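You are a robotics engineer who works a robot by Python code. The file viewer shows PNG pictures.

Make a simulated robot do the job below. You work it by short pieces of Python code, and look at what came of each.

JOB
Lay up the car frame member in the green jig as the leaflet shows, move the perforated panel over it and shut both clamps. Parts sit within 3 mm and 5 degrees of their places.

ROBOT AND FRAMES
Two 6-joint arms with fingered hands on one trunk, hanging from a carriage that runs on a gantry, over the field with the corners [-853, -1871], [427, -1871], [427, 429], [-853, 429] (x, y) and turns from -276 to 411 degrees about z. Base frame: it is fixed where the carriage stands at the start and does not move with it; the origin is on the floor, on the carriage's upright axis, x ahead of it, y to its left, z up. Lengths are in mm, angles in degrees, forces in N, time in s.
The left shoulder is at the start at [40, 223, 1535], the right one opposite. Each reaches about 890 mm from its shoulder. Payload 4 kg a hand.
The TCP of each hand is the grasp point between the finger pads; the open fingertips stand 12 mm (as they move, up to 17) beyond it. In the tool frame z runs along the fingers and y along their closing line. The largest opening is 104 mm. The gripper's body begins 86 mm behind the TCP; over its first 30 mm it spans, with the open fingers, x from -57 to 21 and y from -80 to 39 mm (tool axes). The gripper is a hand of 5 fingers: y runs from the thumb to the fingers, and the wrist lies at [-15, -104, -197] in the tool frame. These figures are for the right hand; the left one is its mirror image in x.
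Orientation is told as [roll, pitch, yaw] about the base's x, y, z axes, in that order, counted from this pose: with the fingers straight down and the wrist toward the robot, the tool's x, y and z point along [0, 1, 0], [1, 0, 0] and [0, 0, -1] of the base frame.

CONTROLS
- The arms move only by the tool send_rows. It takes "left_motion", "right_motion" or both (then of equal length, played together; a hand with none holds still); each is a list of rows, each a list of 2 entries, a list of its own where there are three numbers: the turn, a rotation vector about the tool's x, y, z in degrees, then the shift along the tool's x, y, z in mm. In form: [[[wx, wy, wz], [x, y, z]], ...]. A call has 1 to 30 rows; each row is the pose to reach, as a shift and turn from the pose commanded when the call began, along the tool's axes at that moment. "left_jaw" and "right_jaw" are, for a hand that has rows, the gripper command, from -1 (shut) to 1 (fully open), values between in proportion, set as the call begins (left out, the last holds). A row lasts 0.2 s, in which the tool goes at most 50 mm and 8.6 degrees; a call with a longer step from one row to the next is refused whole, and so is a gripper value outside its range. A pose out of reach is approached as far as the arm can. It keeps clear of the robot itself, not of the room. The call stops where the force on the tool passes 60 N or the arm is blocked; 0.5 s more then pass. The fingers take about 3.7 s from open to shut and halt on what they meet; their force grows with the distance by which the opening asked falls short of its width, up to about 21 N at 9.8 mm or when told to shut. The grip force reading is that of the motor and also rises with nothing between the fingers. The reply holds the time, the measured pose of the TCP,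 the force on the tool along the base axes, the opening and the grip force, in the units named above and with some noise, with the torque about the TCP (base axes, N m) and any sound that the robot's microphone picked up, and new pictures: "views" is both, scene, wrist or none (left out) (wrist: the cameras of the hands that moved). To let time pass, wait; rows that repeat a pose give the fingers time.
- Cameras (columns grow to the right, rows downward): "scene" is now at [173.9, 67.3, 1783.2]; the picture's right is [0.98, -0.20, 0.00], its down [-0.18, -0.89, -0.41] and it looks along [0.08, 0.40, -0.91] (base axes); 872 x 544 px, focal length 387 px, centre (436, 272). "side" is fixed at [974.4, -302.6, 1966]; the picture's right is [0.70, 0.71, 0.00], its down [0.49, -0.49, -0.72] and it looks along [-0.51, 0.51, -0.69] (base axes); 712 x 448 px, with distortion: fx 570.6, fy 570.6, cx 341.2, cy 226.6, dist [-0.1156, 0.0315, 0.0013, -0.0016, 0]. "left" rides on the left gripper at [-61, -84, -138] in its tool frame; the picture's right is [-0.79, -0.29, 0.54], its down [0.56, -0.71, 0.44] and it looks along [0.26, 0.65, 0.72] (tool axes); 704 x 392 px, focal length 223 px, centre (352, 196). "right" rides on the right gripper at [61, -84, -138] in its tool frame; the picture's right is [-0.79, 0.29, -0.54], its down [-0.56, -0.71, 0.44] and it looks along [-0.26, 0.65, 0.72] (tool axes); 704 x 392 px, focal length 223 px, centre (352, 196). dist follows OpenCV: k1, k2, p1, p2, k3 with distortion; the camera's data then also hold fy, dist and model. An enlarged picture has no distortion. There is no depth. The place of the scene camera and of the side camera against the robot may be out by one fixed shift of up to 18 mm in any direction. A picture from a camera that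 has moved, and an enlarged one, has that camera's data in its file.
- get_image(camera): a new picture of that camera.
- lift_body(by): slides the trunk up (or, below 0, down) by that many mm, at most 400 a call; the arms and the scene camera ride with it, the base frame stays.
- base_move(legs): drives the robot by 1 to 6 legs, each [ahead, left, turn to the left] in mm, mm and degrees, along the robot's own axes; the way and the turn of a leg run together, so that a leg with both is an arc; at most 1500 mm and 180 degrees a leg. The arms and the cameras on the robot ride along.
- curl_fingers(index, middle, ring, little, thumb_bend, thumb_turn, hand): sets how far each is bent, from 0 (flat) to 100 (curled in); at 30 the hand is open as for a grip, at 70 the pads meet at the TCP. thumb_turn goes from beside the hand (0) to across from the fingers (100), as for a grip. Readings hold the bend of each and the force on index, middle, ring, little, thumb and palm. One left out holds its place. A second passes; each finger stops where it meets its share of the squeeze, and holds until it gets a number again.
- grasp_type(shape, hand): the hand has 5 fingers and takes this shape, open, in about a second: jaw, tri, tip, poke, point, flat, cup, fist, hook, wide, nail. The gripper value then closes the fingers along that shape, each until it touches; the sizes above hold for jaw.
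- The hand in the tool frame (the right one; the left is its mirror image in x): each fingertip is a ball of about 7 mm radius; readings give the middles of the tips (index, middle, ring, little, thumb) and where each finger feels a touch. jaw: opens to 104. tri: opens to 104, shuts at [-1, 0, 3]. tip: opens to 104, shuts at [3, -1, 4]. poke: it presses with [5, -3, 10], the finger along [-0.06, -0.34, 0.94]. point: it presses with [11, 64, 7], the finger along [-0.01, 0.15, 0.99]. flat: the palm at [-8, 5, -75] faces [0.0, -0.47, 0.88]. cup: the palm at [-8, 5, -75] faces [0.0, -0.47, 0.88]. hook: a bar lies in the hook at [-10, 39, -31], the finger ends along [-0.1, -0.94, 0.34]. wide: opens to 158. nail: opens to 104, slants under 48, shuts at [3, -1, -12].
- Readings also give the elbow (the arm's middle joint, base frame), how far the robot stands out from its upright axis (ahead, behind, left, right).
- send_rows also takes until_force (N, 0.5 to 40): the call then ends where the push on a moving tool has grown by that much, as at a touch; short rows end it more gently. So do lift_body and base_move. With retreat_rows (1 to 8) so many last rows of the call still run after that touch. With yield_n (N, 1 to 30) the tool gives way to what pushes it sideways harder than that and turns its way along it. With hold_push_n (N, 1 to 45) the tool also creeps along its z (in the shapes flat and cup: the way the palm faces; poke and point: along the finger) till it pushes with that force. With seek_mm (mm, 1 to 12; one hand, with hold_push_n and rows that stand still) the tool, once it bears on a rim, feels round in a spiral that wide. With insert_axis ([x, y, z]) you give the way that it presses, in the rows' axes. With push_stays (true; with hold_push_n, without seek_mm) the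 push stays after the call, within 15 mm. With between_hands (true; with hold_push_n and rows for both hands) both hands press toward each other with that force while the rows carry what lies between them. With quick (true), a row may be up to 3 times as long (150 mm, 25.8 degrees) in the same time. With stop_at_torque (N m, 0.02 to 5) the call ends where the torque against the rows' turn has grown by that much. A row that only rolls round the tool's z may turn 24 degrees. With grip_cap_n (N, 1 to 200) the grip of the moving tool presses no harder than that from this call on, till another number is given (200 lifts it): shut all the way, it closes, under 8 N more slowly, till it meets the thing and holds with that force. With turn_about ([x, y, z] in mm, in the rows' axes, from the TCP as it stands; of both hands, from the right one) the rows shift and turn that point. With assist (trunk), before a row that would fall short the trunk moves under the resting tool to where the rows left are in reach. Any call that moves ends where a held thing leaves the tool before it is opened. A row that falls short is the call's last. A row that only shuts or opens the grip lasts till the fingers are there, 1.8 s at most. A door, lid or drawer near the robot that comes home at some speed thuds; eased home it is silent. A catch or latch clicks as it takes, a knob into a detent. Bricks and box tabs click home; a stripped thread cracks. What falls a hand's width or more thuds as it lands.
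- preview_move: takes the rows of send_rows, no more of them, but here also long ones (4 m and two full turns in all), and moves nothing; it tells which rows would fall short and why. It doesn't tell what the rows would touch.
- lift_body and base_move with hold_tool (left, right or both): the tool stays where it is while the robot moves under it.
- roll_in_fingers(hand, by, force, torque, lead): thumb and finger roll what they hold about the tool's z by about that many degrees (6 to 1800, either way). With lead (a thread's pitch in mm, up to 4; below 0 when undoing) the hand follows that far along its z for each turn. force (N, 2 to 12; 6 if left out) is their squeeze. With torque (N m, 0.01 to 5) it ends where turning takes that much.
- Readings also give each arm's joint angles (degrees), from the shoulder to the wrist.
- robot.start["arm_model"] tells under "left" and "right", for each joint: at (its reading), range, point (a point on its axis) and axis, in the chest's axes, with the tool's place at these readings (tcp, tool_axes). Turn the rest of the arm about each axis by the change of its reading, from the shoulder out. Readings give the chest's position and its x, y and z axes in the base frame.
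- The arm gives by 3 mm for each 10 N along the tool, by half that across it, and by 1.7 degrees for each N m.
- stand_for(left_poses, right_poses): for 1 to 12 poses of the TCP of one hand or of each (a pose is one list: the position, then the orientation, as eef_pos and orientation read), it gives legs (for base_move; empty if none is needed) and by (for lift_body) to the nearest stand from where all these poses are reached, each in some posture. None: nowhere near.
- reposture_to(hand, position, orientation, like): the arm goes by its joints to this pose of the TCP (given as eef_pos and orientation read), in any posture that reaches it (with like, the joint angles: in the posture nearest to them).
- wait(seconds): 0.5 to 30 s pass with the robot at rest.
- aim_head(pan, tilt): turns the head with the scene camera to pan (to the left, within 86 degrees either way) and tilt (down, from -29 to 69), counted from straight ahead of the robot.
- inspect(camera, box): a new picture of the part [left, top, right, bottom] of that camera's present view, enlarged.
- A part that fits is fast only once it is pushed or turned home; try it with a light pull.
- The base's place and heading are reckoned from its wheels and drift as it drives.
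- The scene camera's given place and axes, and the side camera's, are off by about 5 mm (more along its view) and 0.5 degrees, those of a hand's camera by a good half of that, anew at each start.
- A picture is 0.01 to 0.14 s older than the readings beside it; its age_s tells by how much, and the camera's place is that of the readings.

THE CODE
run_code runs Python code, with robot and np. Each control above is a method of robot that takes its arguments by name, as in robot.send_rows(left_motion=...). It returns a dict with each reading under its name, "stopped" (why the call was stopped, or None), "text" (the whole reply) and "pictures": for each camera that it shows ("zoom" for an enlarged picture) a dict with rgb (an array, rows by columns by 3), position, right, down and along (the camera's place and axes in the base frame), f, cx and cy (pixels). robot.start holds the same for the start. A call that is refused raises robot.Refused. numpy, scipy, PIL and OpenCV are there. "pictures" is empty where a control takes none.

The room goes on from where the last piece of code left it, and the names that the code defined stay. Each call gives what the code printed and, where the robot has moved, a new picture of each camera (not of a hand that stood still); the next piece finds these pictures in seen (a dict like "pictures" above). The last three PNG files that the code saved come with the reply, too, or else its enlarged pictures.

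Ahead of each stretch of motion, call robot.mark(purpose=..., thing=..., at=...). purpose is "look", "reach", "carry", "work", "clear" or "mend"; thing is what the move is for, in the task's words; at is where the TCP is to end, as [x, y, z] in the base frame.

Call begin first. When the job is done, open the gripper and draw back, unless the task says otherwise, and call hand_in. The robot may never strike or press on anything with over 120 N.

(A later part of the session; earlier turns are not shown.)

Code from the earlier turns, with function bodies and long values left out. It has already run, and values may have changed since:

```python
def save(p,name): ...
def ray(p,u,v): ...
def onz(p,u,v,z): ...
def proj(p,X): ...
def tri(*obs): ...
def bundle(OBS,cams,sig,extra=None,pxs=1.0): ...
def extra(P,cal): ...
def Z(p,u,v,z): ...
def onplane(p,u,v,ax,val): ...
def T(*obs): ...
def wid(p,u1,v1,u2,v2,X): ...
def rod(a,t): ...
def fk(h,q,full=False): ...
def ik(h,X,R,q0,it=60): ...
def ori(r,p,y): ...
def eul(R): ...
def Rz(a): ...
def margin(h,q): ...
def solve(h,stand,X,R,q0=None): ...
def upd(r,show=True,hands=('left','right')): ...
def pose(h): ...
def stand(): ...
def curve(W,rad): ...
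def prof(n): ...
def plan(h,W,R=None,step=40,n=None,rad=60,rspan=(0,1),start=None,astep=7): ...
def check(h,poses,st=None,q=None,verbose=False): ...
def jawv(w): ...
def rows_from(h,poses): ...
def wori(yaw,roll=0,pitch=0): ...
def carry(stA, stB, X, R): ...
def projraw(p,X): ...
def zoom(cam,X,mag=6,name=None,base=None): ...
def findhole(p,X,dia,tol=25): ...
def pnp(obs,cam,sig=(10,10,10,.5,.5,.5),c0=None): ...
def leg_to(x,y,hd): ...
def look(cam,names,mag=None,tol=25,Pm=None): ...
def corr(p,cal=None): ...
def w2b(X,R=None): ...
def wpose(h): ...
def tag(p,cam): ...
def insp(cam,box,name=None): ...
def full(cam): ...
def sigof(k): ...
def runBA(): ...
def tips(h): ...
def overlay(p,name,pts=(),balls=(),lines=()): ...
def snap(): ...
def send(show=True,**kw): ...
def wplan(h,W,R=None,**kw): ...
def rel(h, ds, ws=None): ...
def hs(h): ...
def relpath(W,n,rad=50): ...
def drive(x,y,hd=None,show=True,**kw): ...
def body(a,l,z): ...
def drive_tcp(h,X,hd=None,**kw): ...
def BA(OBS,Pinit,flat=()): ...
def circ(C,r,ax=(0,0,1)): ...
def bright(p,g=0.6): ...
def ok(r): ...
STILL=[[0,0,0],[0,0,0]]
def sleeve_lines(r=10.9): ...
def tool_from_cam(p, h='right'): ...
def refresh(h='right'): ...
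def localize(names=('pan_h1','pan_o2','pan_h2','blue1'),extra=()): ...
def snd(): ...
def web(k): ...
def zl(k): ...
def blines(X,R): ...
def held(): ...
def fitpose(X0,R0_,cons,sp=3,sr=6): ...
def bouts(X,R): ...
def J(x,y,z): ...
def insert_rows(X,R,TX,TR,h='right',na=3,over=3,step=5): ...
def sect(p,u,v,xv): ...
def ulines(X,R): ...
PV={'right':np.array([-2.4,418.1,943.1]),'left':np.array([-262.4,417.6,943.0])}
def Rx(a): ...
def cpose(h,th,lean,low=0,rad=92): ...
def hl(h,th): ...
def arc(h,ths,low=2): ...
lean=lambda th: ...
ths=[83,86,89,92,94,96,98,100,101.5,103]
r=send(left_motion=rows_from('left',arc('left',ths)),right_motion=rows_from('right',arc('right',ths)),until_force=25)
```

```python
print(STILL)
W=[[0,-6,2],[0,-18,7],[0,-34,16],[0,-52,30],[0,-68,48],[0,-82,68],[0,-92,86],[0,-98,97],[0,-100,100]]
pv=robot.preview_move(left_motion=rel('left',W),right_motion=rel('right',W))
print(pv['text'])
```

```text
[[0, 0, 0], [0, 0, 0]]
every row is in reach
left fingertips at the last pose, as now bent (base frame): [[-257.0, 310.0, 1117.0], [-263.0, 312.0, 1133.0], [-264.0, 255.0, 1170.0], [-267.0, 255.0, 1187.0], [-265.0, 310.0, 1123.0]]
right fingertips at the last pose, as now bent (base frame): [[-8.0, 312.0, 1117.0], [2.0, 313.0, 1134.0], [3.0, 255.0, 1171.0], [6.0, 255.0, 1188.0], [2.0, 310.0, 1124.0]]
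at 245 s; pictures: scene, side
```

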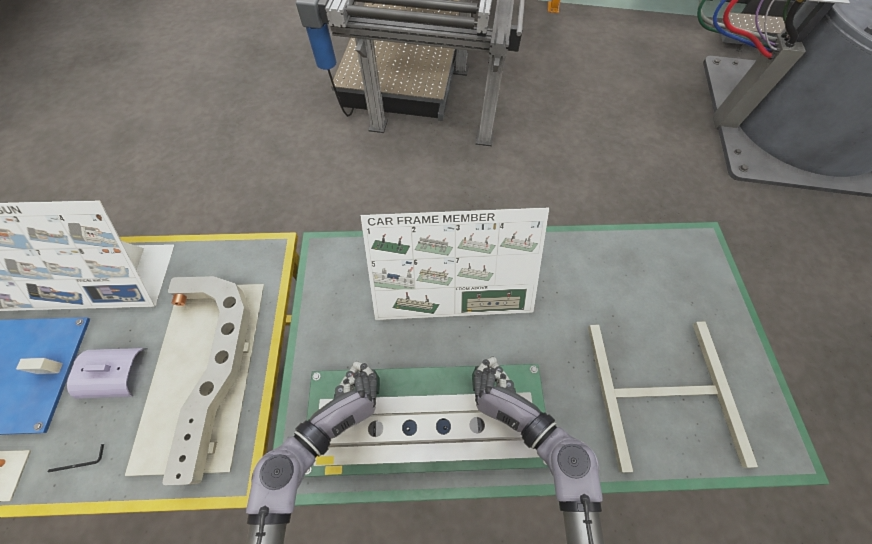

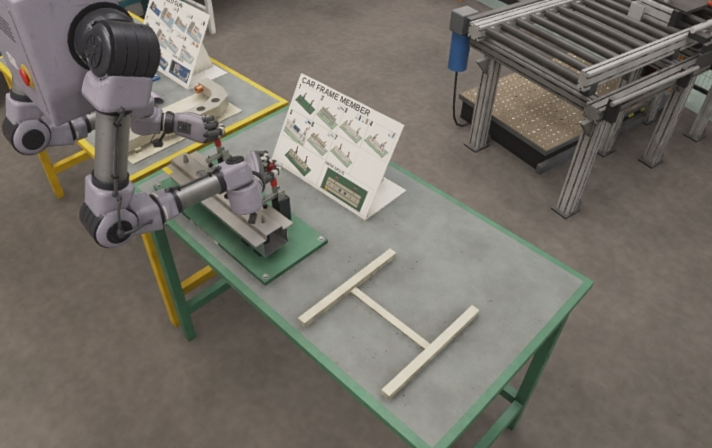

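```python
def WW(s): return [[0,-6,2],[0,-18,7],[0,-34,17],[s*4,-52,33],[s*12,-68,54],[s*23,-82,78],[s*35,-92,102],[s*46,-98,123],[s*55,-100,139],[s*59,-100,148],[s*60,-100,150]]
pv=robot.preview_move(left_motion=rel('left',WW(-1)),right_motion=rel('right',WW(1)))
print(pv['text'].split('\n')[0])
assert pv['text'].startswith('every row')
robot.mark(purpose='clear',thing='both clamps',at=[60,308,1175])
r=send(left_motion=[STILL],right_motion=[STILL],left_jaw=jawv(48),right_jaw=jawv(48)); snd()
if min(r['left_grip_width'],r['right_grip_width'])>35 and max(np.linalg.norm(r['left_ft_force']),np.linalg.norm(r['right_ft_force']))<6:
    r=send(left_motion=rel('left',WW(-1)),right_motion=rel('right',WW(1)),left_jaw=1,right_jaw=1); snd()
overlay(zoom('scene',np.array([-132,340,930]),3),'a.png')
overlay(zoom('side',np.array([-132,360,950]),4),'b.png',lines=hl('left',100)+hl('right',100))
```

```text
left hand would fall short: row 9, 10, 11 (row 9: joint 3 at its end (1 is at the shoulder); short by 10.0 mm and 0.0 degrees; another posture of the arm reaches the last pose; with assist the robot looks for a place from which the rows are in reach)
Traceback (most recent call last):
  File "code100", line 4, in <module>
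    assert pv['text'].startswith('every row')
           ~~~~~~~~~~~~~~~~~~~~~^^^^^^^^^^^^^
AssertionError
at 245 s; pictures: scene, side
```

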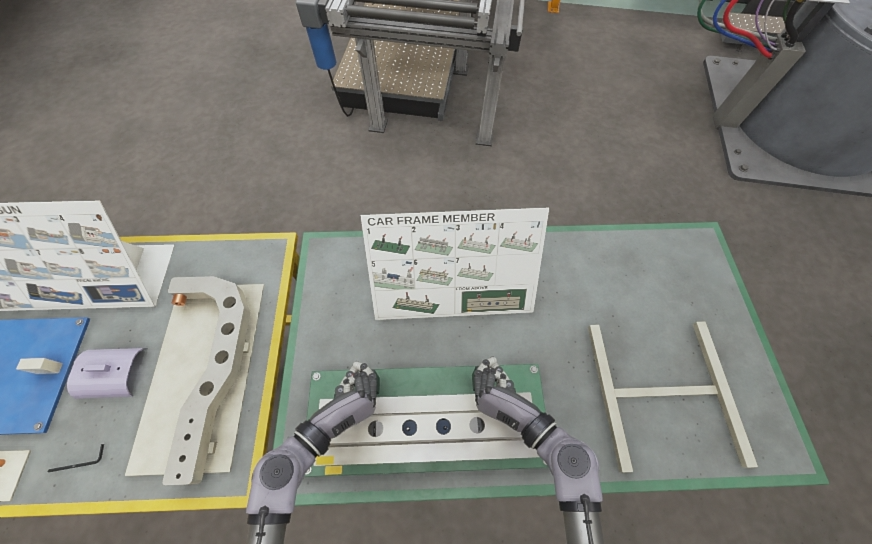

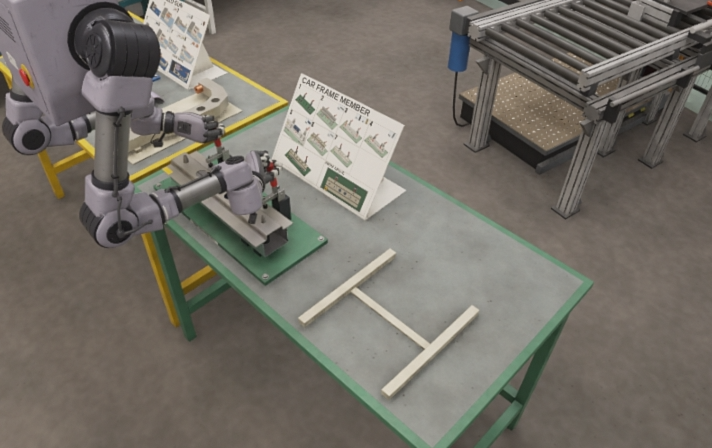

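```python
def WW(s): return [[0,-6,2],[0,-18,7],[0,-34,17],[s*4,-52,33],[s*12,-68,54],[s*23,-80,76],[s*34,-87,95],[s*42,-90,107],[s*45,-90,110]]
pv=robot.preview_move(left_motion=rel('left',WW(-1)),right_motion=rel('right',WW(1)))
print(pv['text'].split('\n')[0])
assert pv['text'].startswith('every row')
robot.mark(purpose='clear',thing='both clamps',at=[44,318,1135])
r=send(left_motion=[STILL],right_motion=[STILL],left_jaw=jawv(48),right_jaw=jawv(48)); snd()
if min(r['left_grip_width'],r['right_grip_width'])>35 and max(np.linalg.norm(r['left_ft_force']),np.linalg.norm(r['right_ft_force']))<6:
    r=send(left_motion=rel('left',WW(-1)),right_motion=rel('right',WW(1)),left_jaw=1,right_jaw=1); snd()
overlay(zoom('scene',np.array([-132,340,930]),3),'a.png')
overlay(zoom('side',np.array([-132,360,950]),4),'b.png',lines=hl('left',100)+hl('right',100))
```

```text
every row is in reach
t 249.2 stopped None base [-132.1, 14.9, 88.2] chest [-131.6, 13.5, 1534.4]
  left [-262.9, 423.2, 1026.9] [71.9, -0.1, 0.1] F [0.2, 0.3, -0.5] M [0.02, 0.02, -0.03] w 48.5 g 0.0 ff [0.0, 0.0, 0.1, 0.1, 0.0, 0.0] q [-25.8, -0.3, 0.0, 112.0, 70.9, -37.6, -155.9]
  right [-1.4, 424.2, 1028.6] [-71.8, 0.0, -180.0] F [-0.5, -1.1, -0.8] M [0.01, -0.02, -0.01] w 48.4 g 0.1 ff [0.0, 0.0, 0.1, 0.0, 0.0, 0.0] q [-23.6, -3.1, 0.0, 110.9, 68.6, -42.4, -156.8]
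[]
t 251.5 stopped None base [-132.1, 14.9, 88.2] chest [-131.4, 13.6, 1534.4]
  left [-303.7, 320.0, 1132.6] [71.8, -0.2, 0.1] F [-0.2, 0.9, -0.4] M [-0.04, -0.01, 0.03] w 96.5 g 0.1 ff [0.1, 0.1, 0.0, 0.0, 0.0, 0.1] q [-49.4, 12.2, 0.0, 140.1, 68.7, -30.5, -143.1]
  right [44.7, 318.4, 1134.5] [-71.9, 0.2, -179.7] F [-0.4, -0.8, 0.0] M [-0.01, -0.01, -0.01] w 98.9 g 0.1 ff [0.1, 0.0, 0.0, 0.1, 0.0, 0.1] q [-46.3, 11.3, 0.0, 139.6, 68.4, -36.0, -142.9]
[]
at 252 s; pictures: scene, right, left, side, a.png, b.png
```

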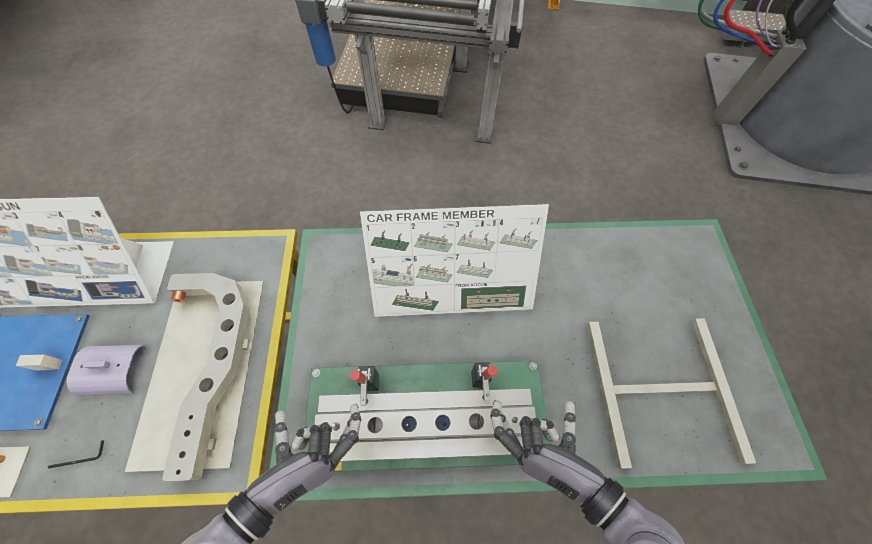

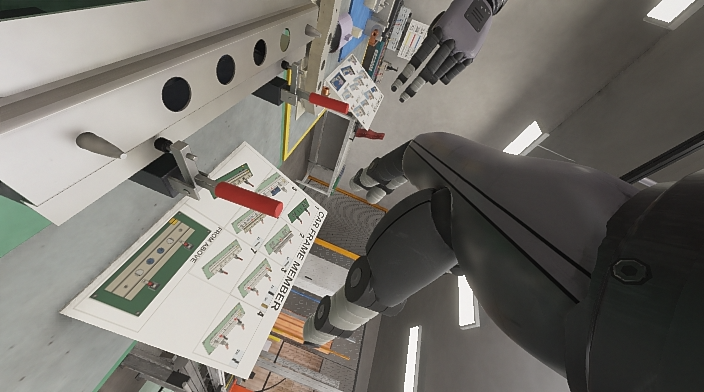

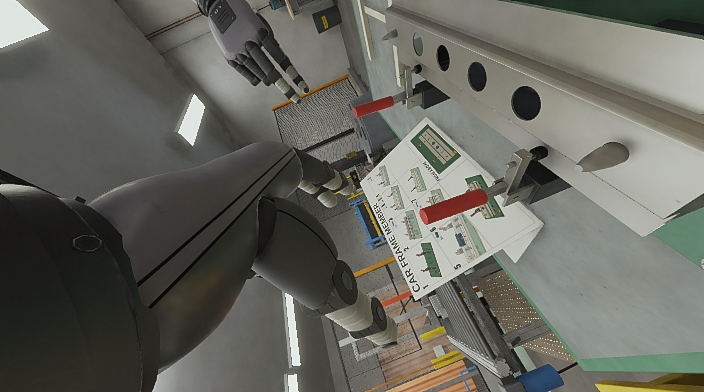

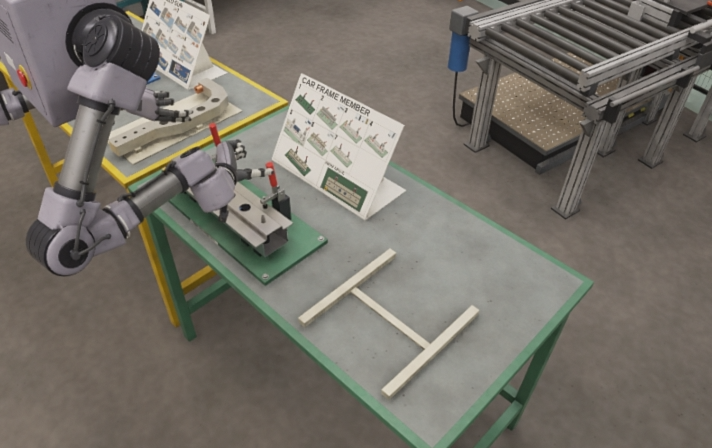

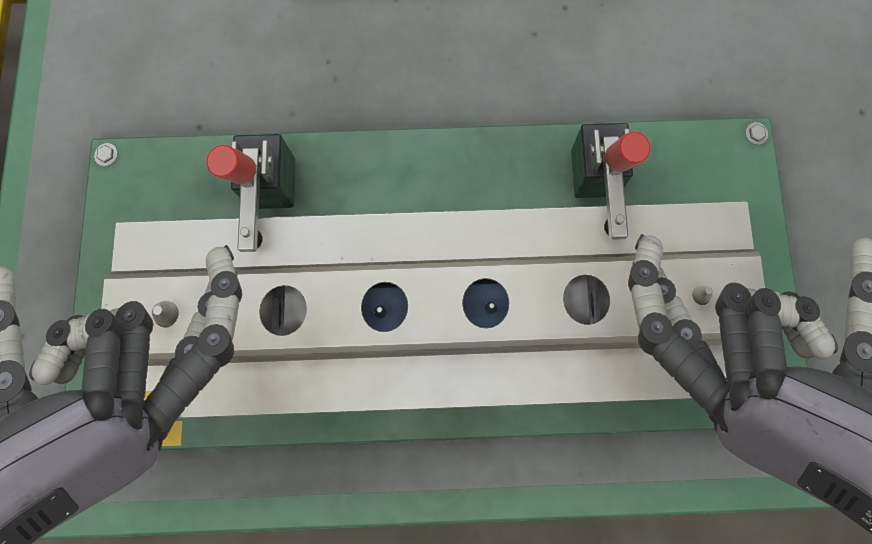

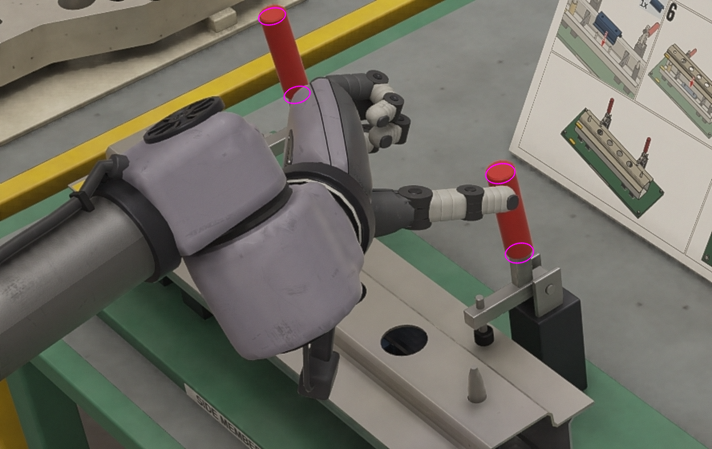

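```python
robot.mark(purpose='clear',thing='both clamps',at=[45,318,1210])
r=robot.lift_body(by=75); upd(r,True,['left','right']); snd()
overlay(zoom('left',PV['left']+np.array([0,-30,20]),4),'a.png',lines=hl('left',100))
overlay(zoom('right',PV['right']+np.array([0,-30,20]),4),'b.png',lines=hl('right',100))
overlay(zoom('side',np.array([30,340,920]),6),'c.png')
```

```text
t 253.6 stopped None base [-132.1, 14.9, 88.2] chest [-131.8, 12.7, 1610.7]
  left [-305.8, 318.1, 1208.8] [71.8, 0.0, 0.2] F [-0.1, 0.5, -0.4] M [0.0, 0.02, 0.02] w 96.5 g 0.1 ff [0.1, 0.0, 0.0, 0.1, 0.0, 0.0] q [-49.5, 12.4, 0.0, 140.0, 68.9, -30.2, -143.2]
  right [44.1, 317.3, 1208.5] [-71.8, 0.1, -179.7] F [-0.7, -0.5, -0.1] M [0.0, -0.03, -0.01] w 98.9 g 0.0 ff [0.0, 0.0, 0.0, 0.1, 0.0, 0.1] q [-46.3, 10.9, 0.0, 139.5, 68.4, -36.2, -143.2]
[]
at 254 s; pictures: scene, right, left, side, a.png, b.png, c.png
```

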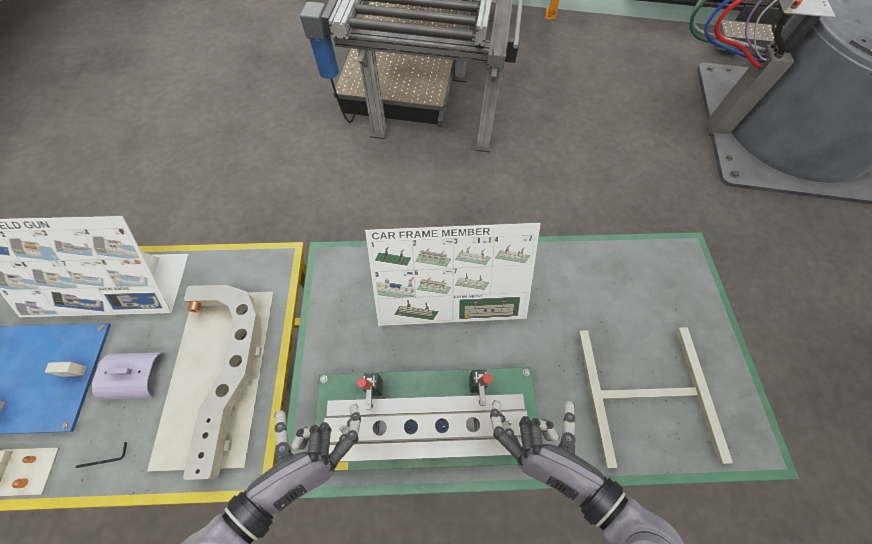

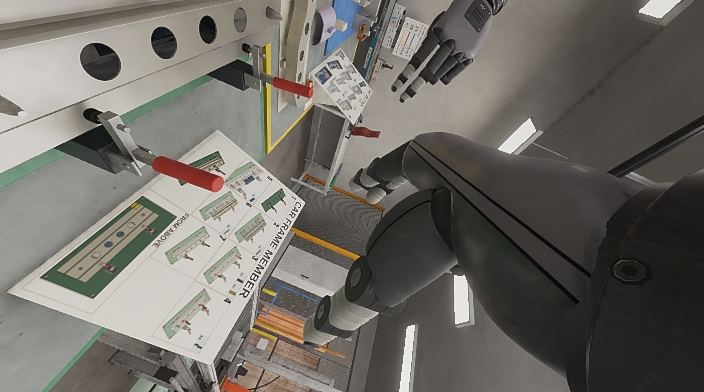

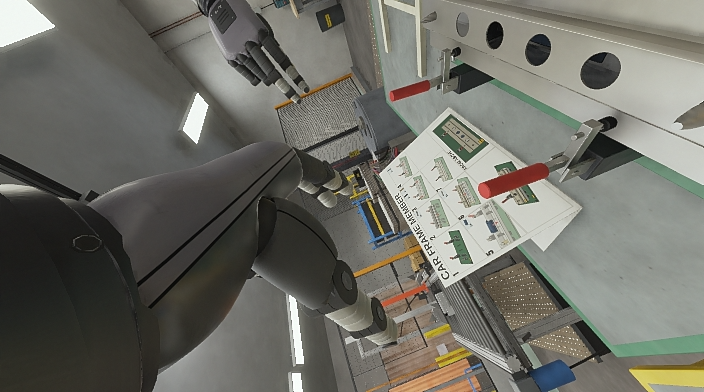

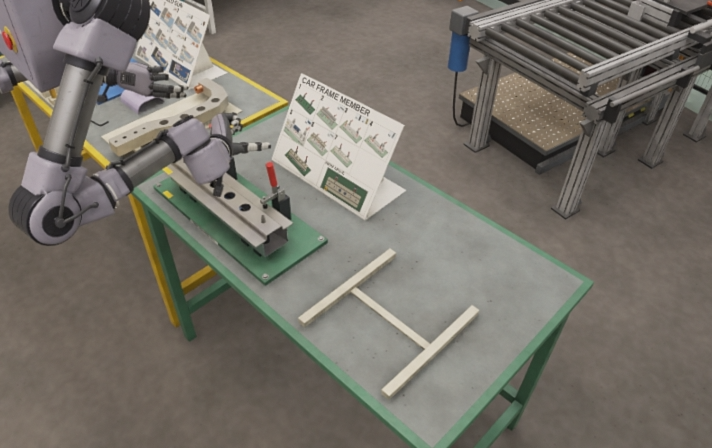

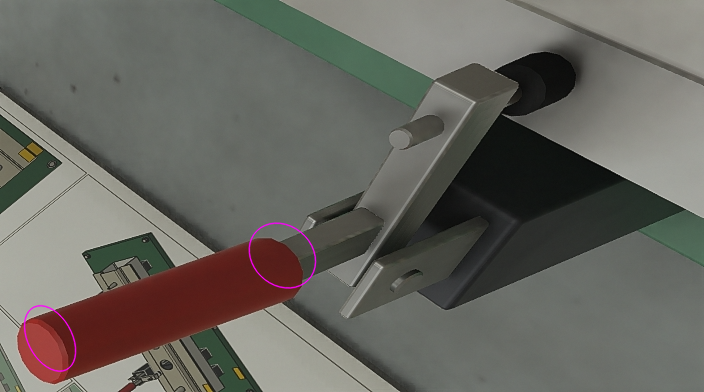

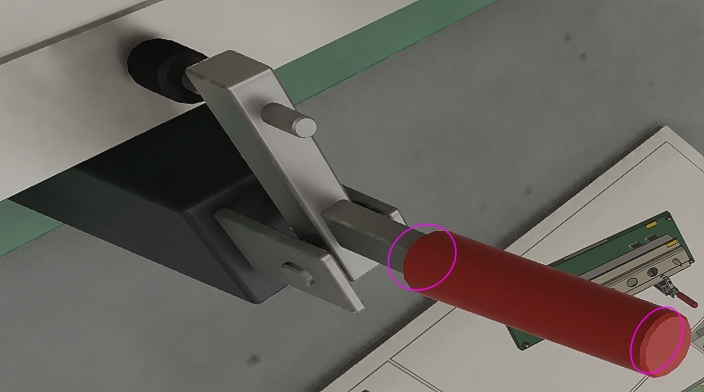

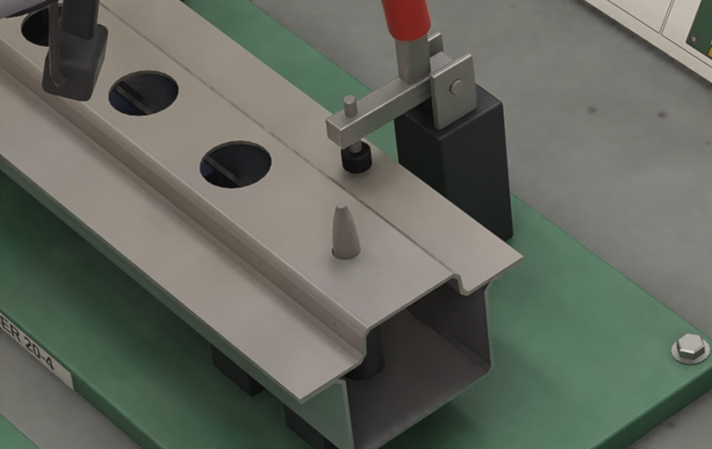

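Request:
hand_in()

```text
Handed in.
```

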